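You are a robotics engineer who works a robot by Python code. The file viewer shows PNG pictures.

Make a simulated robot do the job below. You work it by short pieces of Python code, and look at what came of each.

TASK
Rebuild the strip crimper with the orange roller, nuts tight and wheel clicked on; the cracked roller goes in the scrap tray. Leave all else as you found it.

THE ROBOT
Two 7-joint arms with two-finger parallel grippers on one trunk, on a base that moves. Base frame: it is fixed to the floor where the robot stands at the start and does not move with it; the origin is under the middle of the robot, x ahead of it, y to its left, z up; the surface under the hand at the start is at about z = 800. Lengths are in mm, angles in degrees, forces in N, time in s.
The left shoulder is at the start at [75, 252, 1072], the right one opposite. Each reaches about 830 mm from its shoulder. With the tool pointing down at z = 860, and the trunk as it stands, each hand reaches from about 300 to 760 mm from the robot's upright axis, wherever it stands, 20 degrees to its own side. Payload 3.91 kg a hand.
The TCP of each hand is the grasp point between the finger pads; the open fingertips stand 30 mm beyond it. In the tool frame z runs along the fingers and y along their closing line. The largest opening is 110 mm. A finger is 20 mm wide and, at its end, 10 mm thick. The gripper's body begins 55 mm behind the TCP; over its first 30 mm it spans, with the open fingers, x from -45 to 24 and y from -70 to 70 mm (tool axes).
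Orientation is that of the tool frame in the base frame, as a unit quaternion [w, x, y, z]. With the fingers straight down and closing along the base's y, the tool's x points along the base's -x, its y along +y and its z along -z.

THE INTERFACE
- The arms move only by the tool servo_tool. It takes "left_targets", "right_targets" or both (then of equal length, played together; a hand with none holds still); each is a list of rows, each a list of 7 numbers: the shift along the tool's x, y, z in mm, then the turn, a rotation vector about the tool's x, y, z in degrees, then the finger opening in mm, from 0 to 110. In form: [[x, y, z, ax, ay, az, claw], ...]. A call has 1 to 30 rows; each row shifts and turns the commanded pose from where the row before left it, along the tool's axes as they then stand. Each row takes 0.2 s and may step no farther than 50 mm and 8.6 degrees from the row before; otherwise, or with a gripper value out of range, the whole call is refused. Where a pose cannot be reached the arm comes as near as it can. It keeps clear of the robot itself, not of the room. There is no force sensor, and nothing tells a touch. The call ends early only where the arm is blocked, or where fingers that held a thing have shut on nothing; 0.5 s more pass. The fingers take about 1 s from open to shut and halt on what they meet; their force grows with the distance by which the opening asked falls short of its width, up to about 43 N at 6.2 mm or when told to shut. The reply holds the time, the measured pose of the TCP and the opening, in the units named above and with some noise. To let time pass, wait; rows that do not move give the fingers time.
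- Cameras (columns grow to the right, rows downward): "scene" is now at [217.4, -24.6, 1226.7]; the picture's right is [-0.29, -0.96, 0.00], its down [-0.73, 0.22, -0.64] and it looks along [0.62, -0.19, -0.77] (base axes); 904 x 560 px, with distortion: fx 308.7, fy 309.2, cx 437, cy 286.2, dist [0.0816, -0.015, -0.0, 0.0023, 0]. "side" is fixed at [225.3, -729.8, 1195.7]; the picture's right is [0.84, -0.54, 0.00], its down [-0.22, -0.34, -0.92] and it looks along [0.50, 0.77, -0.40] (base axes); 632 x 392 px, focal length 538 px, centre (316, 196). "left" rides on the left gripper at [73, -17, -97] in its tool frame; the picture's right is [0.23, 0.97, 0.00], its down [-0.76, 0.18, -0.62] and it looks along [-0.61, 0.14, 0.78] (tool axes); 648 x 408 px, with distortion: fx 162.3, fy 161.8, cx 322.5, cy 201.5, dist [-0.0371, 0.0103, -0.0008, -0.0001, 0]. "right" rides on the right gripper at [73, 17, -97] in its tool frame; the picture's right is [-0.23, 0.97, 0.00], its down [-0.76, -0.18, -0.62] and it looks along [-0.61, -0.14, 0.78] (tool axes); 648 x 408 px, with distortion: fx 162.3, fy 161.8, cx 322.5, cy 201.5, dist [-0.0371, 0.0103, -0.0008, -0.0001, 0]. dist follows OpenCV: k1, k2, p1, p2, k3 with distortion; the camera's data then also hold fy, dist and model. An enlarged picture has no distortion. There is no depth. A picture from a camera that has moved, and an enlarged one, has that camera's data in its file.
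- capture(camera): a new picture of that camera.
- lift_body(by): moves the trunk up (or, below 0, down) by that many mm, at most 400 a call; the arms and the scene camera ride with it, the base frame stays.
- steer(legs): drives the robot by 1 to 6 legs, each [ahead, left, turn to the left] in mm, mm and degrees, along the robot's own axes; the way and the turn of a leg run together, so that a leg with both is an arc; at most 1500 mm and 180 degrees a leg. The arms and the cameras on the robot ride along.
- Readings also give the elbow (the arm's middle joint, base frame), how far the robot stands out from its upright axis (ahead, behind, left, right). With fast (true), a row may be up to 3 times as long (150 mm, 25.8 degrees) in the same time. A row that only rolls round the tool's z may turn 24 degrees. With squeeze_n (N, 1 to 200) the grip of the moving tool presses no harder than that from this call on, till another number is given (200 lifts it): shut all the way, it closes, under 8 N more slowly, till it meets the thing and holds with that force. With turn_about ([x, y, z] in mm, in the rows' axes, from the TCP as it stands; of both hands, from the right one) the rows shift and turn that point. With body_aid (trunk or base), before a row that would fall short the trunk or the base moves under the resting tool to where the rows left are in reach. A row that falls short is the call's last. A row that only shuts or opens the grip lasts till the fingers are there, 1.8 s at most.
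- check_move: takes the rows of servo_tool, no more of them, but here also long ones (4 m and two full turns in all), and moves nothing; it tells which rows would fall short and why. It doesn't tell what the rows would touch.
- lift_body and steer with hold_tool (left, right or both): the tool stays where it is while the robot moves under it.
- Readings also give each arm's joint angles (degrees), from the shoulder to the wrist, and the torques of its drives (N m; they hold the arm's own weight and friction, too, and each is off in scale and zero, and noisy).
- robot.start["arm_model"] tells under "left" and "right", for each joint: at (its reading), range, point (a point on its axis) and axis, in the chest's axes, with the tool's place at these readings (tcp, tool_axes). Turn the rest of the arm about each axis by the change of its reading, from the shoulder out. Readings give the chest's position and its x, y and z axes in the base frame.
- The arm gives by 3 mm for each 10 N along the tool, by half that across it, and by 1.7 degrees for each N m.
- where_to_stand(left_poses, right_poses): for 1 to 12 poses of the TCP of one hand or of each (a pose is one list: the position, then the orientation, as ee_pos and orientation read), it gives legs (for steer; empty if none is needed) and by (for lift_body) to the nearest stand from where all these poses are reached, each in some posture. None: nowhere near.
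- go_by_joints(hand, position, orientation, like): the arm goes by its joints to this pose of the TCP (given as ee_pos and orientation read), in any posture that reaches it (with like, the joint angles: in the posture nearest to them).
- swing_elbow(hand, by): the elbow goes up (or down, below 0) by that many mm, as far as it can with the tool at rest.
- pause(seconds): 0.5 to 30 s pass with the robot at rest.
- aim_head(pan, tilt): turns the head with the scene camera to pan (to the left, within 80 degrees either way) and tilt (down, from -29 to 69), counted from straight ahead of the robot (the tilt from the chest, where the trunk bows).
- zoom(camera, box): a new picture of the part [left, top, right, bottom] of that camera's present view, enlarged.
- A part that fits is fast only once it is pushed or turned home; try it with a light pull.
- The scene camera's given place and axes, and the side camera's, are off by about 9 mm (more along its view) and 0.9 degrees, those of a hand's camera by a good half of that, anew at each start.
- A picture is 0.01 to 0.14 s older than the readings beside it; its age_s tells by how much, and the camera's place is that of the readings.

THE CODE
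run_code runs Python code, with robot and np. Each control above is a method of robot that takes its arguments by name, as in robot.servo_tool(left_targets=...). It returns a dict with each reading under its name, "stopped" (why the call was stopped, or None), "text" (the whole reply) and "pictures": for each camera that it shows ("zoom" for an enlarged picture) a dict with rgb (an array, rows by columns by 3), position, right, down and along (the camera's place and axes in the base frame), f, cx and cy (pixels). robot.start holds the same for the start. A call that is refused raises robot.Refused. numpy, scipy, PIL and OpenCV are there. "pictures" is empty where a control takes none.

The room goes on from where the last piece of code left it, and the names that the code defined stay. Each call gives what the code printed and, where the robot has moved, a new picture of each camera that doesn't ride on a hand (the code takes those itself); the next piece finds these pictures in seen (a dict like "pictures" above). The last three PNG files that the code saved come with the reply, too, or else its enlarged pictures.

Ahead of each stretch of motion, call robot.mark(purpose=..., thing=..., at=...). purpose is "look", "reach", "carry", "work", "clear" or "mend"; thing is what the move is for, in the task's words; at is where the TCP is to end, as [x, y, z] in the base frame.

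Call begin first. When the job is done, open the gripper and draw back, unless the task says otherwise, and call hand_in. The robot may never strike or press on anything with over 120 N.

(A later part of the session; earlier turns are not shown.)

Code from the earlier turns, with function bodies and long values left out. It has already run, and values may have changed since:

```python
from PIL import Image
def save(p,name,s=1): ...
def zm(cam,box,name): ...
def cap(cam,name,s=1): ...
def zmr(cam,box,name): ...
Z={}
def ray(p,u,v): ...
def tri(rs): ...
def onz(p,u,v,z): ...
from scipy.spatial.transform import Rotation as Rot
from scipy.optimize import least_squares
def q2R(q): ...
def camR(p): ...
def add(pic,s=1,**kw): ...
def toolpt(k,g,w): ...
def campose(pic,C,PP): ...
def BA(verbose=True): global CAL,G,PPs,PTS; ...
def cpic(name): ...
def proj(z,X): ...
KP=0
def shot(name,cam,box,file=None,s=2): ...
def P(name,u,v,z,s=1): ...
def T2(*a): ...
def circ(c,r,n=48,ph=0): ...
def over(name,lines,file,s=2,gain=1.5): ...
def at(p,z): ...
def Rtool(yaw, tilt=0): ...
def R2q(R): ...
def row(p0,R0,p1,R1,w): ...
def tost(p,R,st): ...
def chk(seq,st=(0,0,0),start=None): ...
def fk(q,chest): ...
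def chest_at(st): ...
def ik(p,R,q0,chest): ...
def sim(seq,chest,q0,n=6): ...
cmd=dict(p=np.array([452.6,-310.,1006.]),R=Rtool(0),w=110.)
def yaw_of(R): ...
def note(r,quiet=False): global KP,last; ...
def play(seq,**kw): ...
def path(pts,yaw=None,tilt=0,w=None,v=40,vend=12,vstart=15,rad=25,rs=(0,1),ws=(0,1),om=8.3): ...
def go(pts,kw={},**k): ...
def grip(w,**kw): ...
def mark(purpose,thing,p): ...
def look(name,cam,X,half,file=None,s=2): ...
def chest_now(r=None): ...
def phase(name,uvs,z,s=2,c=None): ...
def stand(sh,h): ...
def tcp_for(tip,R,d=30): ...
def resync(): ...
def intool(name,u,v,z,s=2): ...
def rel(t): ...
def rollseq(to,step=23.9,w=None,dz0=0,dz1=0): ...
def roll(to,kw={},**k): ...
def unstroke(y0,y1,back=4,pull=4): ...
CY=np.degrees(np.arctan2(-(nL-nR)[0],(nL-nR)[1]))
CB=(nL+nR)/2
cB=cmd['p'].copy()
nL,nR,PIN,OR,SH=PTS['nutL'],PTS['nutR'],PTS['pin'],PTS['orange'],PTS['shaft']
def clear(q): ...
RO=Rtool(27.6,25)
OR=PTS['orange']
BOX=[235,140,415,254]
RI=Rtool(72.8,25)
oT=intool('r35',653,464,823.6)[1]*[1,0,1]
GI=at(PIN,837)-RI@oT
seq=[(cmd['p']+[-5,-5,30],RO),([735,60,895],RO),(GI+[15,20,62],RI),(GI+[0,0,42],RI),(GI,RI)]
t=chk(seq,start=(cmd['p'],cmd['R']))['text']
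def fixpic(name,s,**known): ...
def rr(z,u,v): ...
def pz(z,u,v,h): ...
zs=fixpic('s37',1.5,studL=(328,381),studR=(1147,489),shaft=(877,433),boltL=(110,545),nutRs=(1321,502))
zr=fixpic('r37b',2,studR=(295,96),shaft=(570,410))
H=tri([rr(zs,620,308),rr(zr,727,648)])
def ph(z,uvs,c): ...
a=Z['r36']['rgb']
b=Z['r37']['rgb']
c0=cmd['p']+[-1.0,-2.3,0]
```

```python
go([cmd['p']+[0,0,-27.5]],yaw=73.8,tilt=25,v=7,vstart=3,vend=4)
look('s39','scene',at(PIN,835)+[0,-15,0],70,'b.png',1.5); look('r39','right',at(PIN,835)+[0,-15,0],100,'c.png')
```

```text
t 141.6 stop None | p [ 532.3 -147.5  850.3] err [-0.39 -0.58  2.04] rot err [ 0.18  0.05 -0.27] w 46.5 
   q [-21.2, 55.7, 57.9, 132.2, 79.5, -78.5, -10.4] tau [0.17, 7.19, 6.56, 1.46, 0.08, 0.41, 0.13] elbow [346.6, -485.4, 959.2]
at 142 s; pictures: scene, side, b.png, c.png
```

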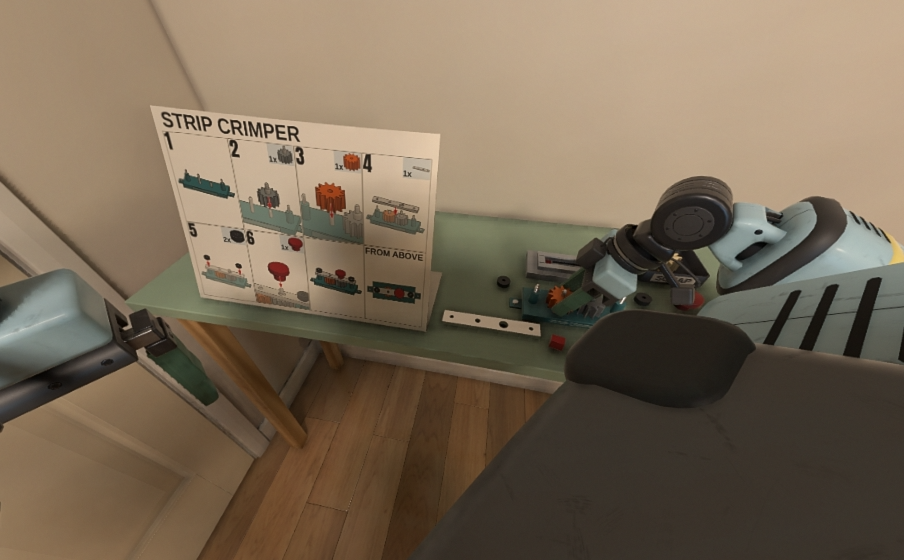

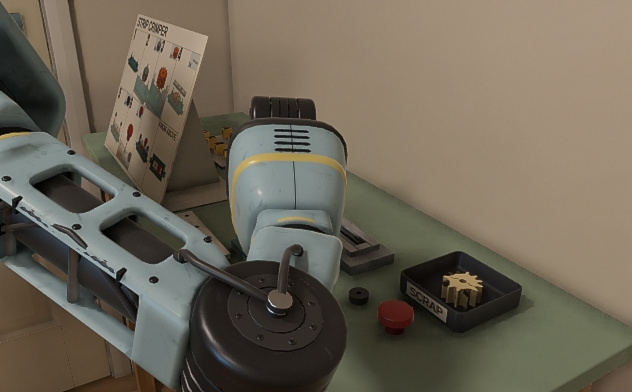

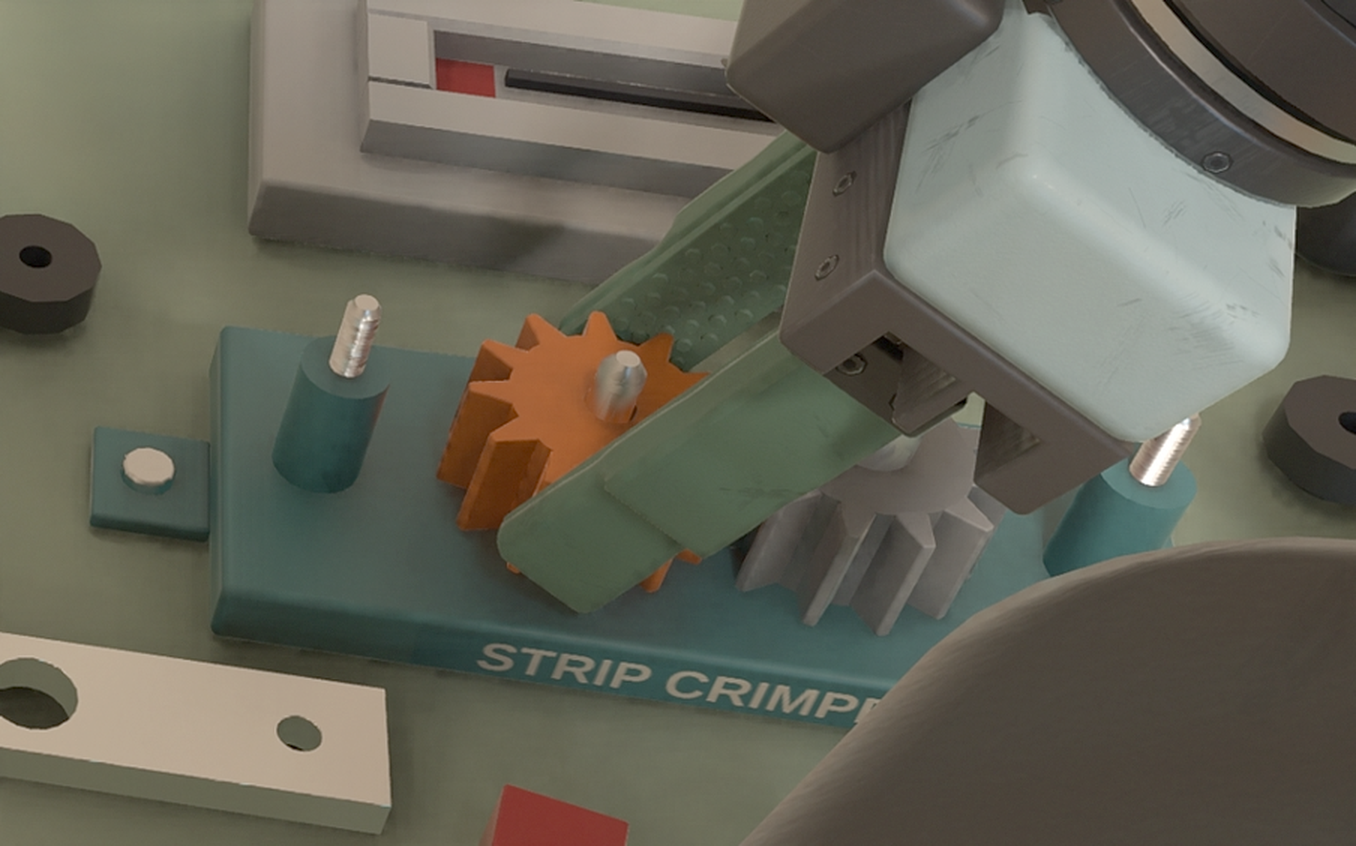

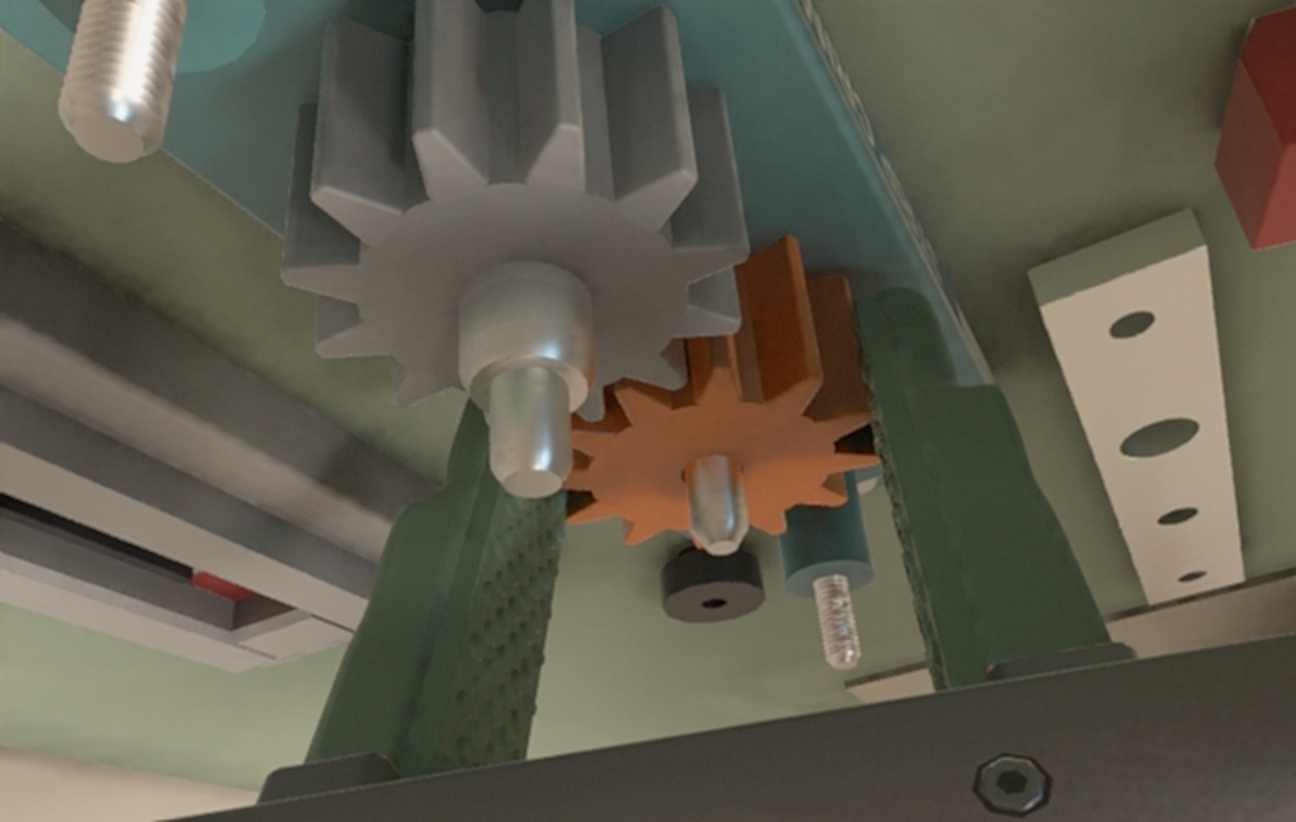

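```python
zs=fixpic('s30',1.5,studL=(749,300),studR=(1263,370),shaft=(1093,331),boltL=(612,402),nutLs=(541,270))
hs=np.array([pz(zs,*uv,806.6) for uv in [(218,496),(380,520),(539,545),(707,570)]]); bc=(hs[0]+hs[3])/2; d=hs[0]-hs[3]; by=np.degrees(np.arctan2(d[1],d[0])); print(hs,bc,by)
mark('clear','orange roller',cmd['p']+[0,0,55])
grip(58)
mark('reach','bar',at(bc,830.5))
go([cmd['p']+[0,0,62],at(bc,900),at(bc,846)],yaw=by,tilt=0,w=42,rs=(.17,.8),ws=(.25,.8),vstart=10,vend=6,rad=18)
shot('r40','right',[200,60,440,240]); over('r40',[],'a.png'); look('s40','scene',[520,-110,830],95,'b.png',1.5); look('d40','side',at(CB,835),58,'c.png')
```

```text
s30 shift [-0.02  0.01  0.05 -0.06  0.01  0.07] res 0.34919219969853027
[[481.    49.46 806.6 ]
 [479.99   3.29 806.6 ]
 [478.49 -41.07 806.6 ]
 [477.45 -86.91 806.6 ]] [479.23 -18.73 806.6 ] 88.50894756119101
t 142.2 stop None | p [ 532.3 -147.5  850.2] err [-0.39 -0.58  1.94] rot err [ 0.18  0.05 -0.27] w 57.5 
   q [-21.2, 55.7, 57.9, 132.2, 79.5, -78.4, -10.4] tau [0.72, 7.62, 6.1, 1.38, 0.09, 0.38, 0.08] elbow [346.6, -485.4, 959.2]
t 144.4 stop None | p [478.8 -20.  845.7] err [-0.43 -1.27 -0.3 ] rot err [-0.08  0.08 -0.29] w 42.5 
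   q [-31.2, 105.0, 52.6, 128.0, 88.7, -77.1, 13.9] tau [9.5, 4.5, 6.3, -0.67, -0.05, 0.01, 0.05] elbow [513.8, -318.6, 1105.2]
at 144 s; pictures: scene, side, a.png, b.png, c.png
```

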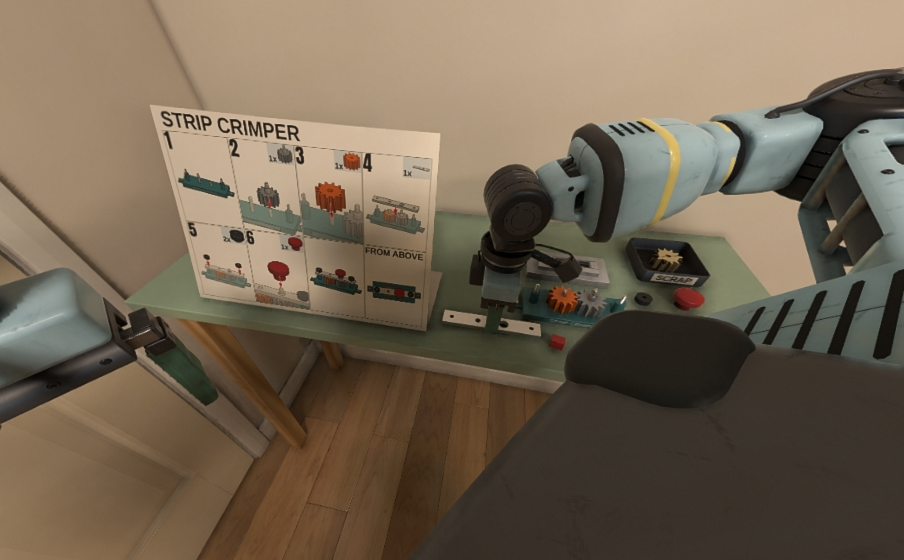

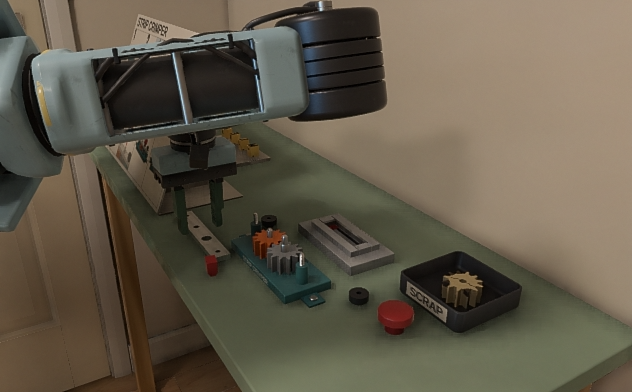

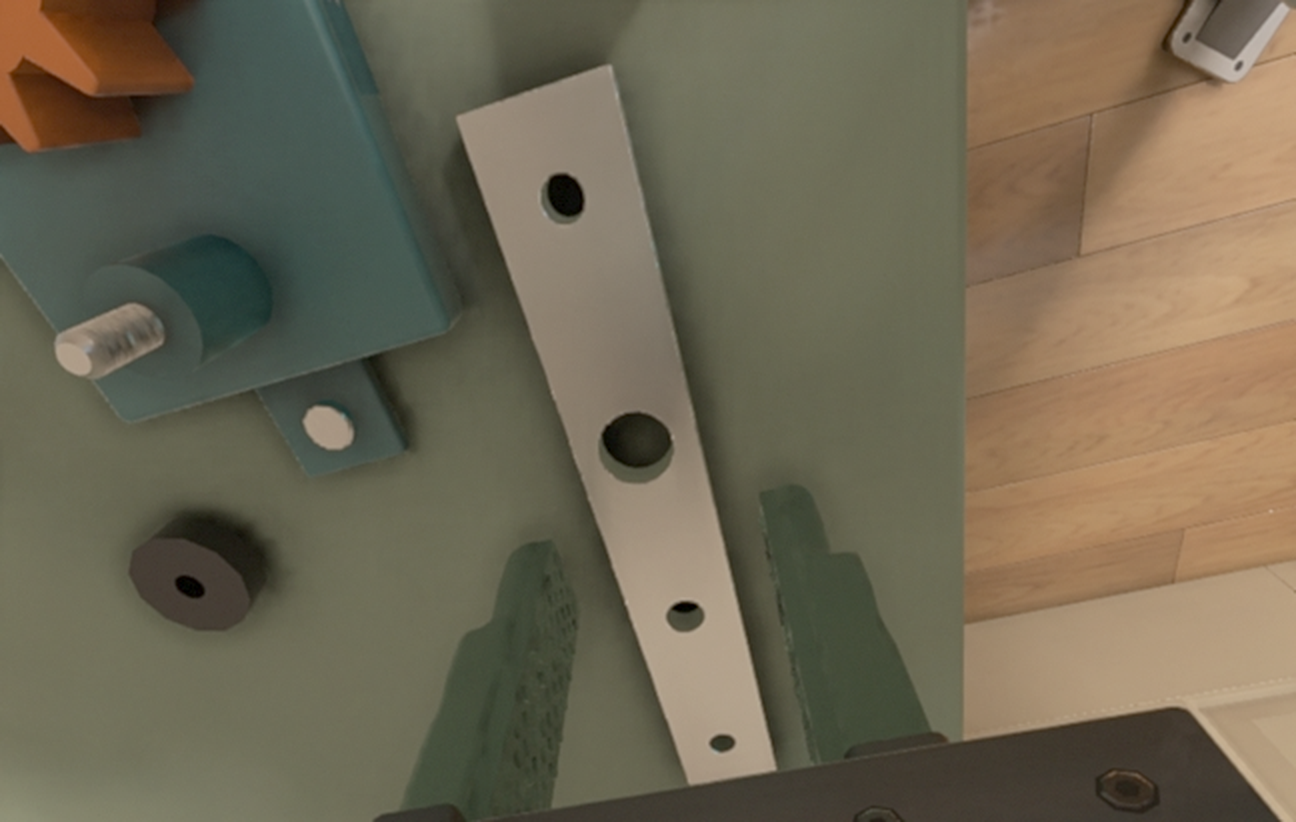

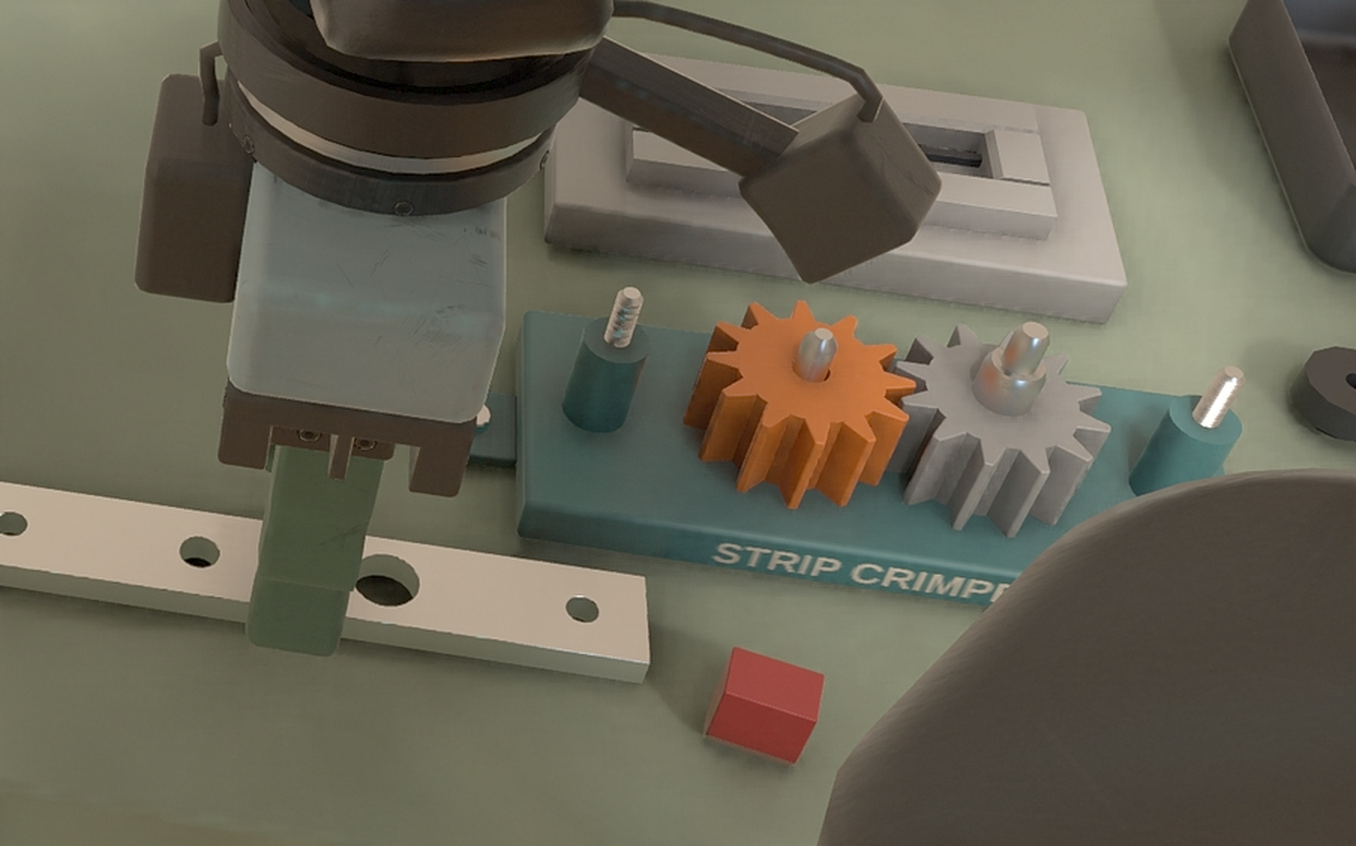

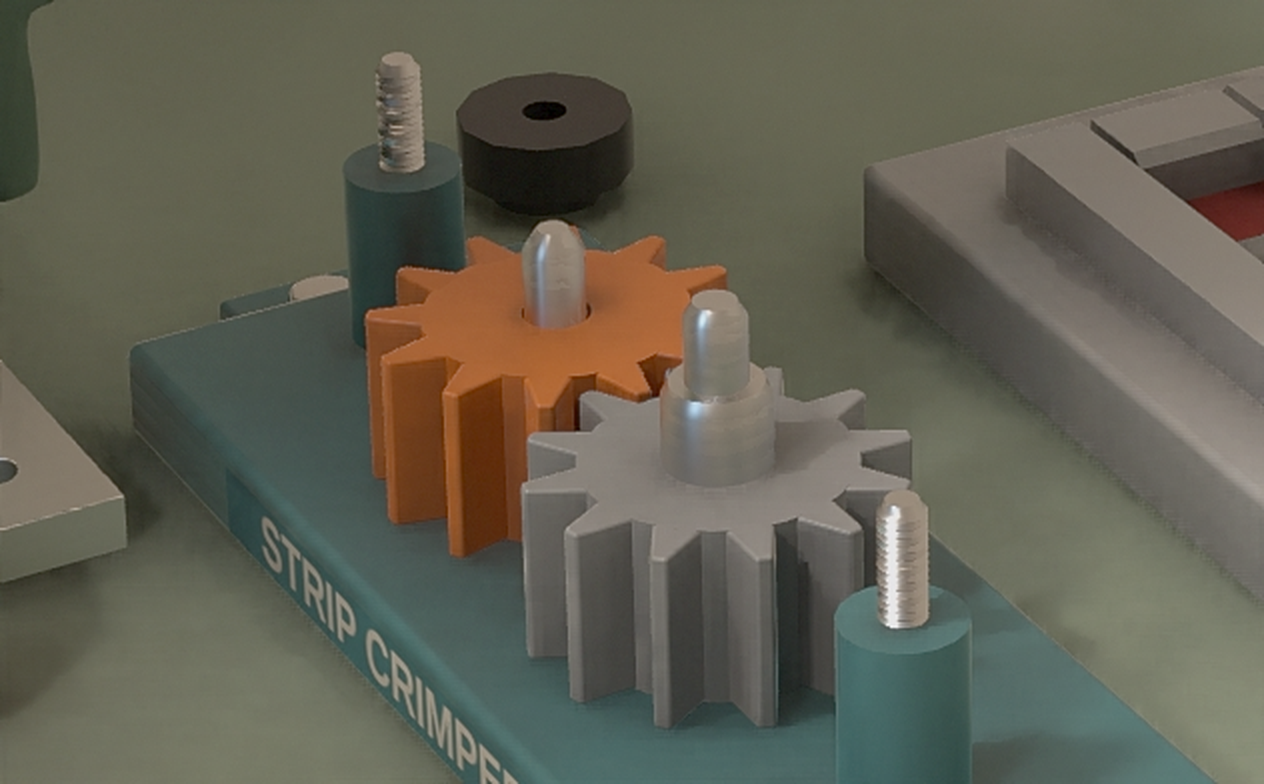

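```python
go([[479.1,-19,830.0]],yaw=by,vend=4)
grip(0)
shot('r41','right',[200,60,440,240])
assert 23<last['right_gripper_width']<27
mark('carry','bar',at(CB,869.5))
go([at(cmd['p'],906),at(cB,906),at(cB,888.5)],yaw=90+CY,vstart=8,vend=4,rad=12,v=35)
shot('r42','right',[200,60,440,240]); over('r42',[],'a.png'); look('s42','scene',at(CB,855),66,'b.png',1.5)
```

```text
t 145.2 stop None | p [479.5 -20.3 831.1] err [ 0.4 -1.3  1.1] rot err [ 0.08  0.08 -0.29] w 42.5 
   q [-32.8, 105.4, 51.2, 127.4, 86.8, -74.8, 14.0] tau [8.62, 3.65, 6.02, -0.2, -0.17, -0.02, 0.12] elbow [516.9, -314.1, 1103.3]
t 146.1 stop None | p [478.6 -19.8 831.5] err [-0.5 -0.8  1.5] rot err [0.   0.16 0.11] w 25.1 
   q [-32.7, 105.4, 51.1, 127.6, 86.8, -74.8, 13.6] tau [9.12, 4.66, 5.76, -0.66, -0.09, -0.08, 0.12] elbow [516.9, -314.1, 1103.3]
t 148.2 stop None | p [ 537.2 -159.5  888.7] err [ 1.59 -0.94  0.2 ] rot err [-0.16  0.16  0.14] w 25.1 
   q [-20.9, 74.1, 60.6, 127.2, 86.6, -101.4, -14.0] tau [4.16, 8.04, 6.83, 0.29, -0.06, 0.08, 0.11] elbow [426.3, -443.1, 1021.8]
at 148 s; pictures: scene, side, a.png, b.png
```

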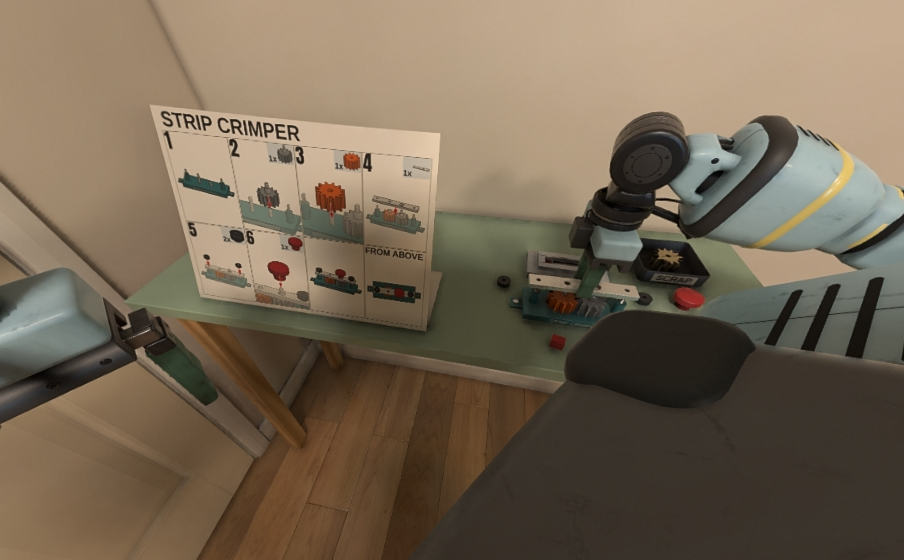

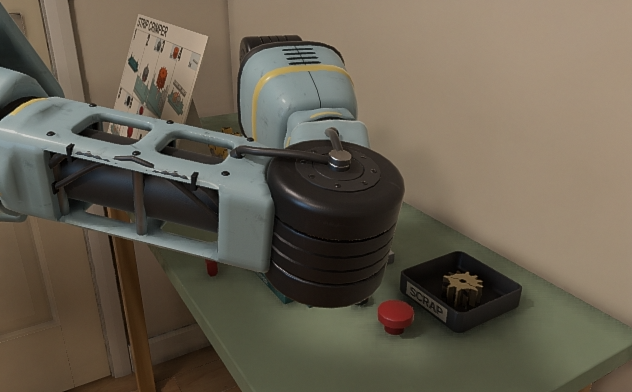

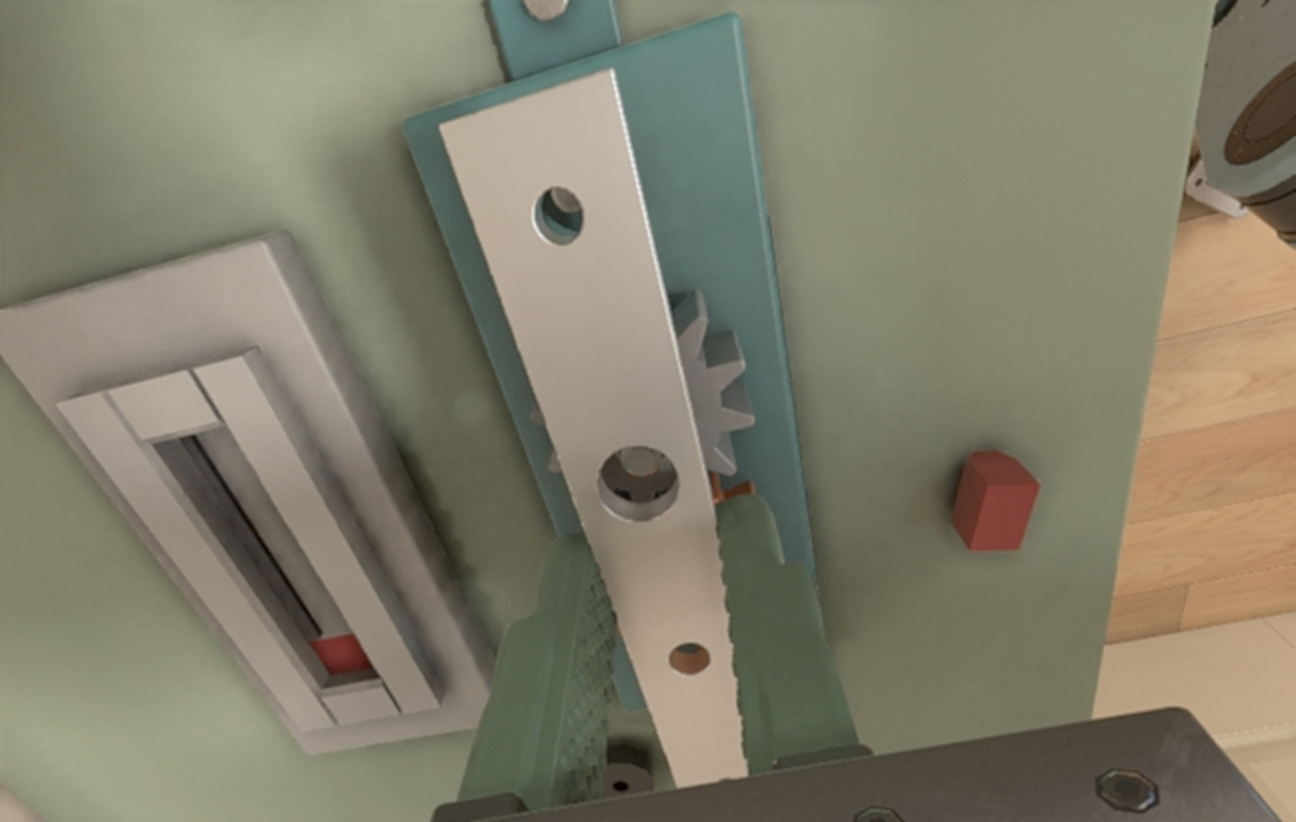

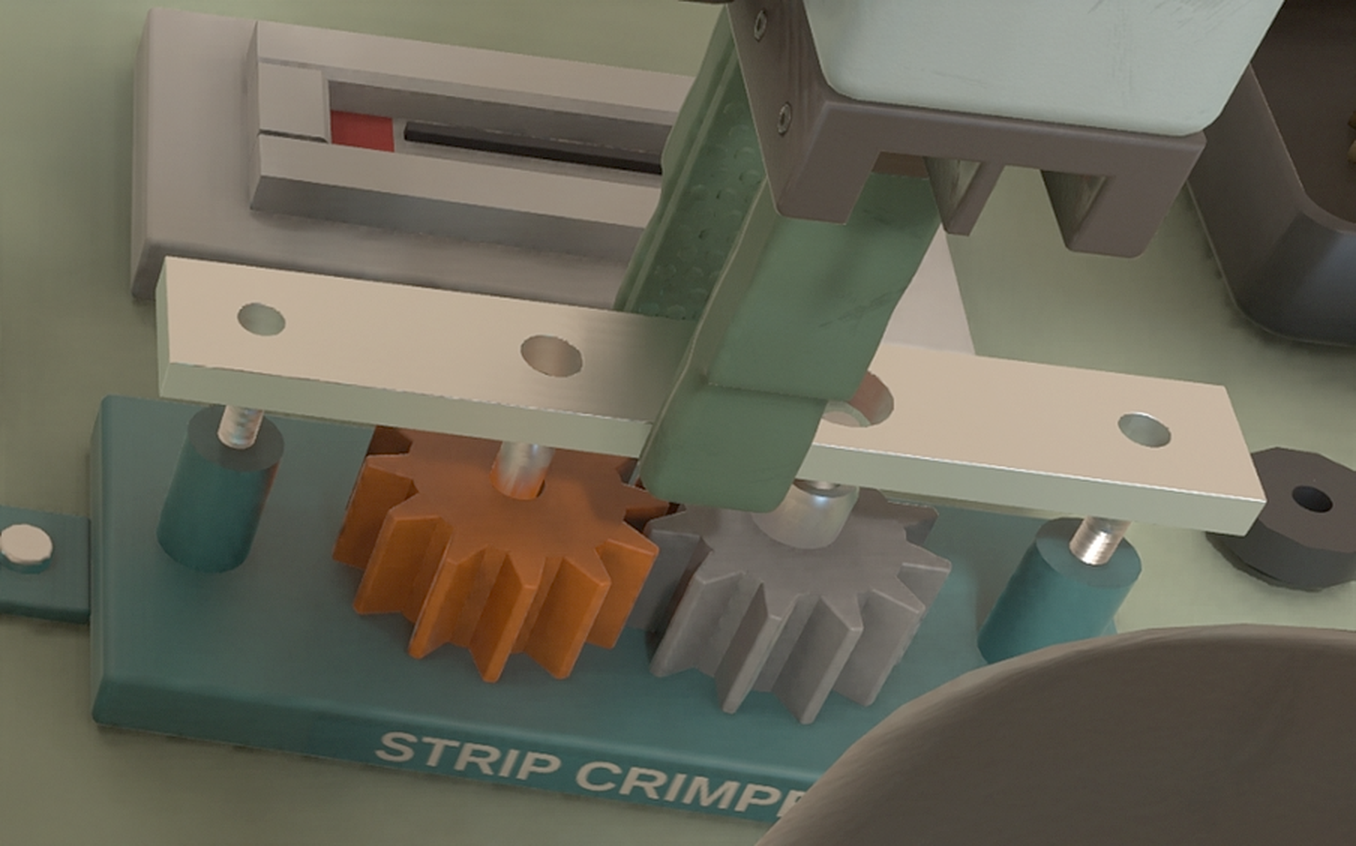

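```python
zs=fixpic('s42',1.5,boltL=(25,544),nutRs=(1312,499))
zr=fixpic('r42',2,studR=(564,199),shaft=(639,461),nutLs=(621,786))
hR=tri([rr(zs,1144,430),rr(zr,558,215)]); hP=tri([rr(zs,551,356),rr(zr,690,659)]); cF=tri([rr(zs,1266,501),rr(zr,613,69)]); cK=tri([rr(zs,1225,386),rr(zr,439,124)])
print(hR,hP,cF,cK)
zt=np.mean([hR[0][2],hP[0][2]]); hL=pz(zs,261,319,hP[0][2])
print('off R',hR[0]-PTS['studR'],'pin',hP[0]-PTS['pin'],'L',hL-PTS['studL'],'shaft',pz(zr,638,484,zt)-PTS['shaft'])
```

```text
s42 shift [-0.06  0.06  0.06  0.01  0.   -0.01] res 0.025682584723949867
r42 shift [-1.71 -0.04  0.41 -0.03  0.05 -0.21] res 0.34938329225733333
(array([ 534.48, -225.74,  864.86]), [0.5, 0.5]) (array([ 536.33, -134.97,  865.04]), [0.0, 0.0]) (array([ 520.82, -240.1 ,  865.37]), [0.5, 0.5]) (array([ 546.94, -241.04,  865.08]), [0.5, 0.5])
off R [ 0.83  1.41 11.07] pin [ 0.13  1.92 16.09] L [ 0.05  1.97 11.25] shaft [0.59 1.65 5.87]
at 148 s; pictures: none, as the robot has not moved
```

```python
c0=cmd['p']+[-.4,-1.7,0]
go([c0+[0,0,-2],c0+[0,0,-20]],v=5,vstart=2.5,vend=4,rad=1)
shot('r43','right',[200,60,440,240]); over('r43',[],'a.png'); look('s43','scene',at(CB,845),60,'b.png',1.5)
```

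```text
t 149.5 stop None | p [ 534.8 -161.3  869.3] err [-0.41 -1.04  0.8 ] rot err [0.   0.16 0.22] w 25.1 
   q [-21.9, 73.1, 58.2, 127.5, 84.2, -98.8, -14.5] tau [2.87, 7.58, 6.28, 0.18, -0.08, 0.01, 0.03] elbow [423.3, -442.6, 1017.0]
at 149 s; pictures: scene, side, a.png, b.png
```

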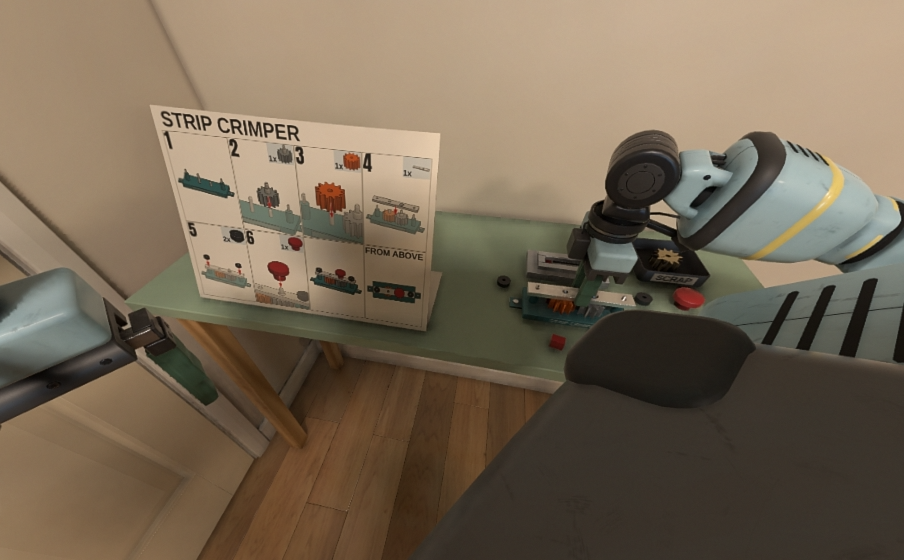

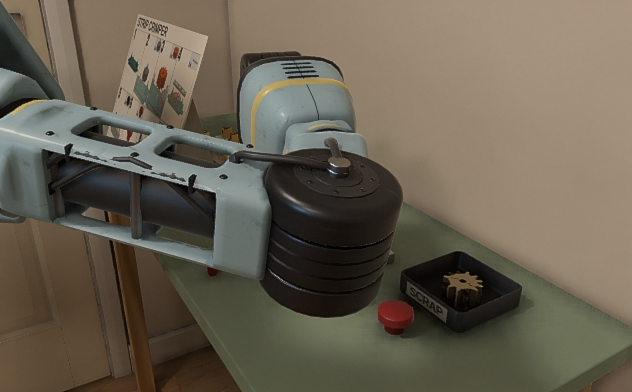

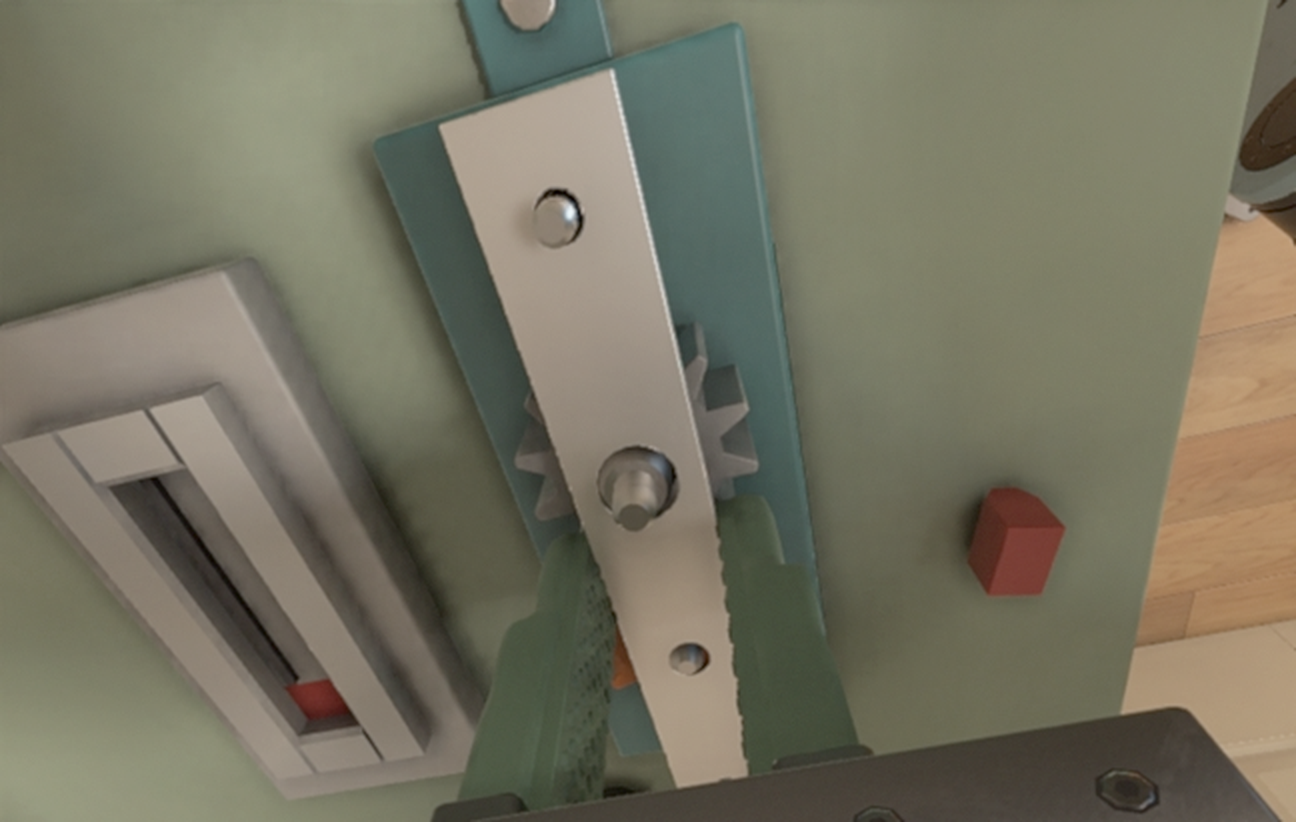

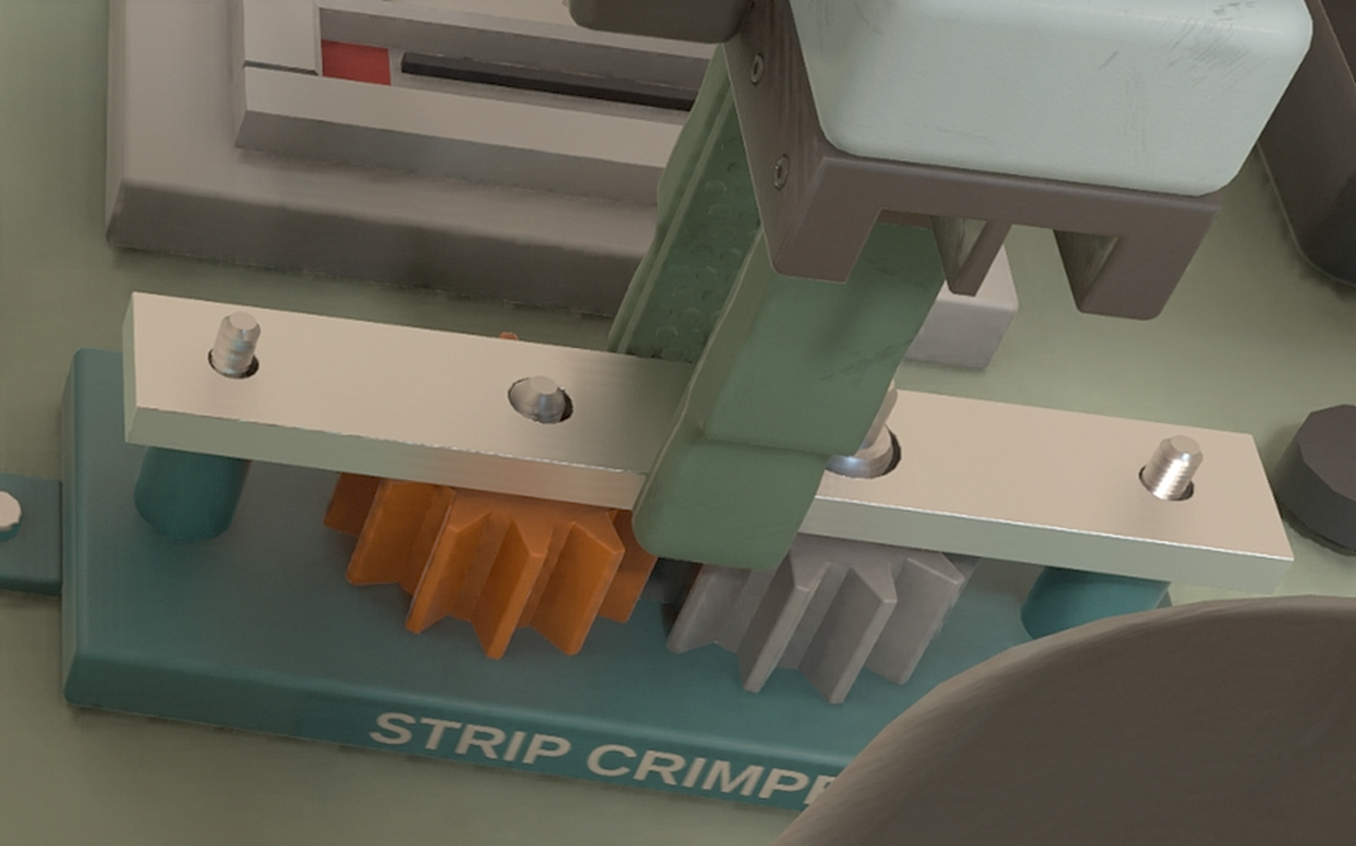

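```python
NL=PTS['nutLs']; NR=PTS['nutRs']; sL=PTS['studL']; sR=PTS['studR']
phase('r23',[(626,496),(691,490),(743,458),(770,408),(512,377),(521,433),(563,476)],NL[2],2,NL)
phase('r18',[(628,508),(693,513),(750,493),(790,449),(801,396),(546,427),(574,478),(551,369),(589,322),(649,297),(721,303),(777,341)],NR[2],2,NR)
d=np.array([P('r23',*uv,NL[2],2) for uv in [(626,496),(691,490),(743,458),(770,408),(512,377),(521,433),(563,476)]])-P('r23',641,393,NL[2],2)
f=np.degrees(np.angle(np.exp(12j*np.arctan2(d[:,1],d[:,0])).mean()))/12+15; yL=f+30*round((170-f)/30); print(yL)
mark('clear','bar',at(CB,905))
grip(38)
mark('reach','left nut',at(NL,833))
go([at(cmd['p'],908),at(NL,900),at(NL,848)],yaw=yL,rs=(.13,.9),vstart=10,vend=6,rad=18)
look('r44','right',NL,90,'a.png'); look('s44','scene',[550,-110,835],90,'b.png',1.5); look('d44','side',at(CB,835),58,'c.png')
```

```text
centre [585.82 -39.63 812.12] r [12.8 13.  13.1 13.  13.  13.1 13. ] ang [27.9 28.6 28.2 27.6 25.9 25.9 26.2] phase -2.80157091066239
centre [ 580.88 -286.16  812.19] r [12.9 13.  13.  12.9 12.9 12.8 13.  12.8 12.9 13.  13.  12.9] ang [12.  12.8 11.6 11.9 10.6 11.4 11.9 10.5 11.  12.5 11.8 11. ] phase 11.586289812200102
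162.37488560423347
t 150.0 stop None | p [ 535.5 -160.6  868.1] err [ 0.29 -0.34 -0.4 ] rot err [0.   0.16 0.22] w 37.9 
   q [-21.9, 73.0, 58.0, 127.5, 84.1, -98.6, -14.5] tau [3.26, 7.69, 6.43, 0.33, -0.08, -0.04, 0.09] elbow [424.8, -447.2, 1014.3]
t 152.9 stop None | p [585.6 -39.1 846.4] err [-0.22  0.53 -1.6 ] rot err [0.24 0.08 0.02] w 37.9 
   q [-30.3, 102.3, 51.9, 109.3, 92.1, -78.0, -81.8] tau [9.0, 6.51, 7.32, -1.24, -0.14, 0.03, 0.1] elbow [505.5, -332.1, 1099.7]
at 153 s; pictures: scene, side, a.png, b.png, c.png
```

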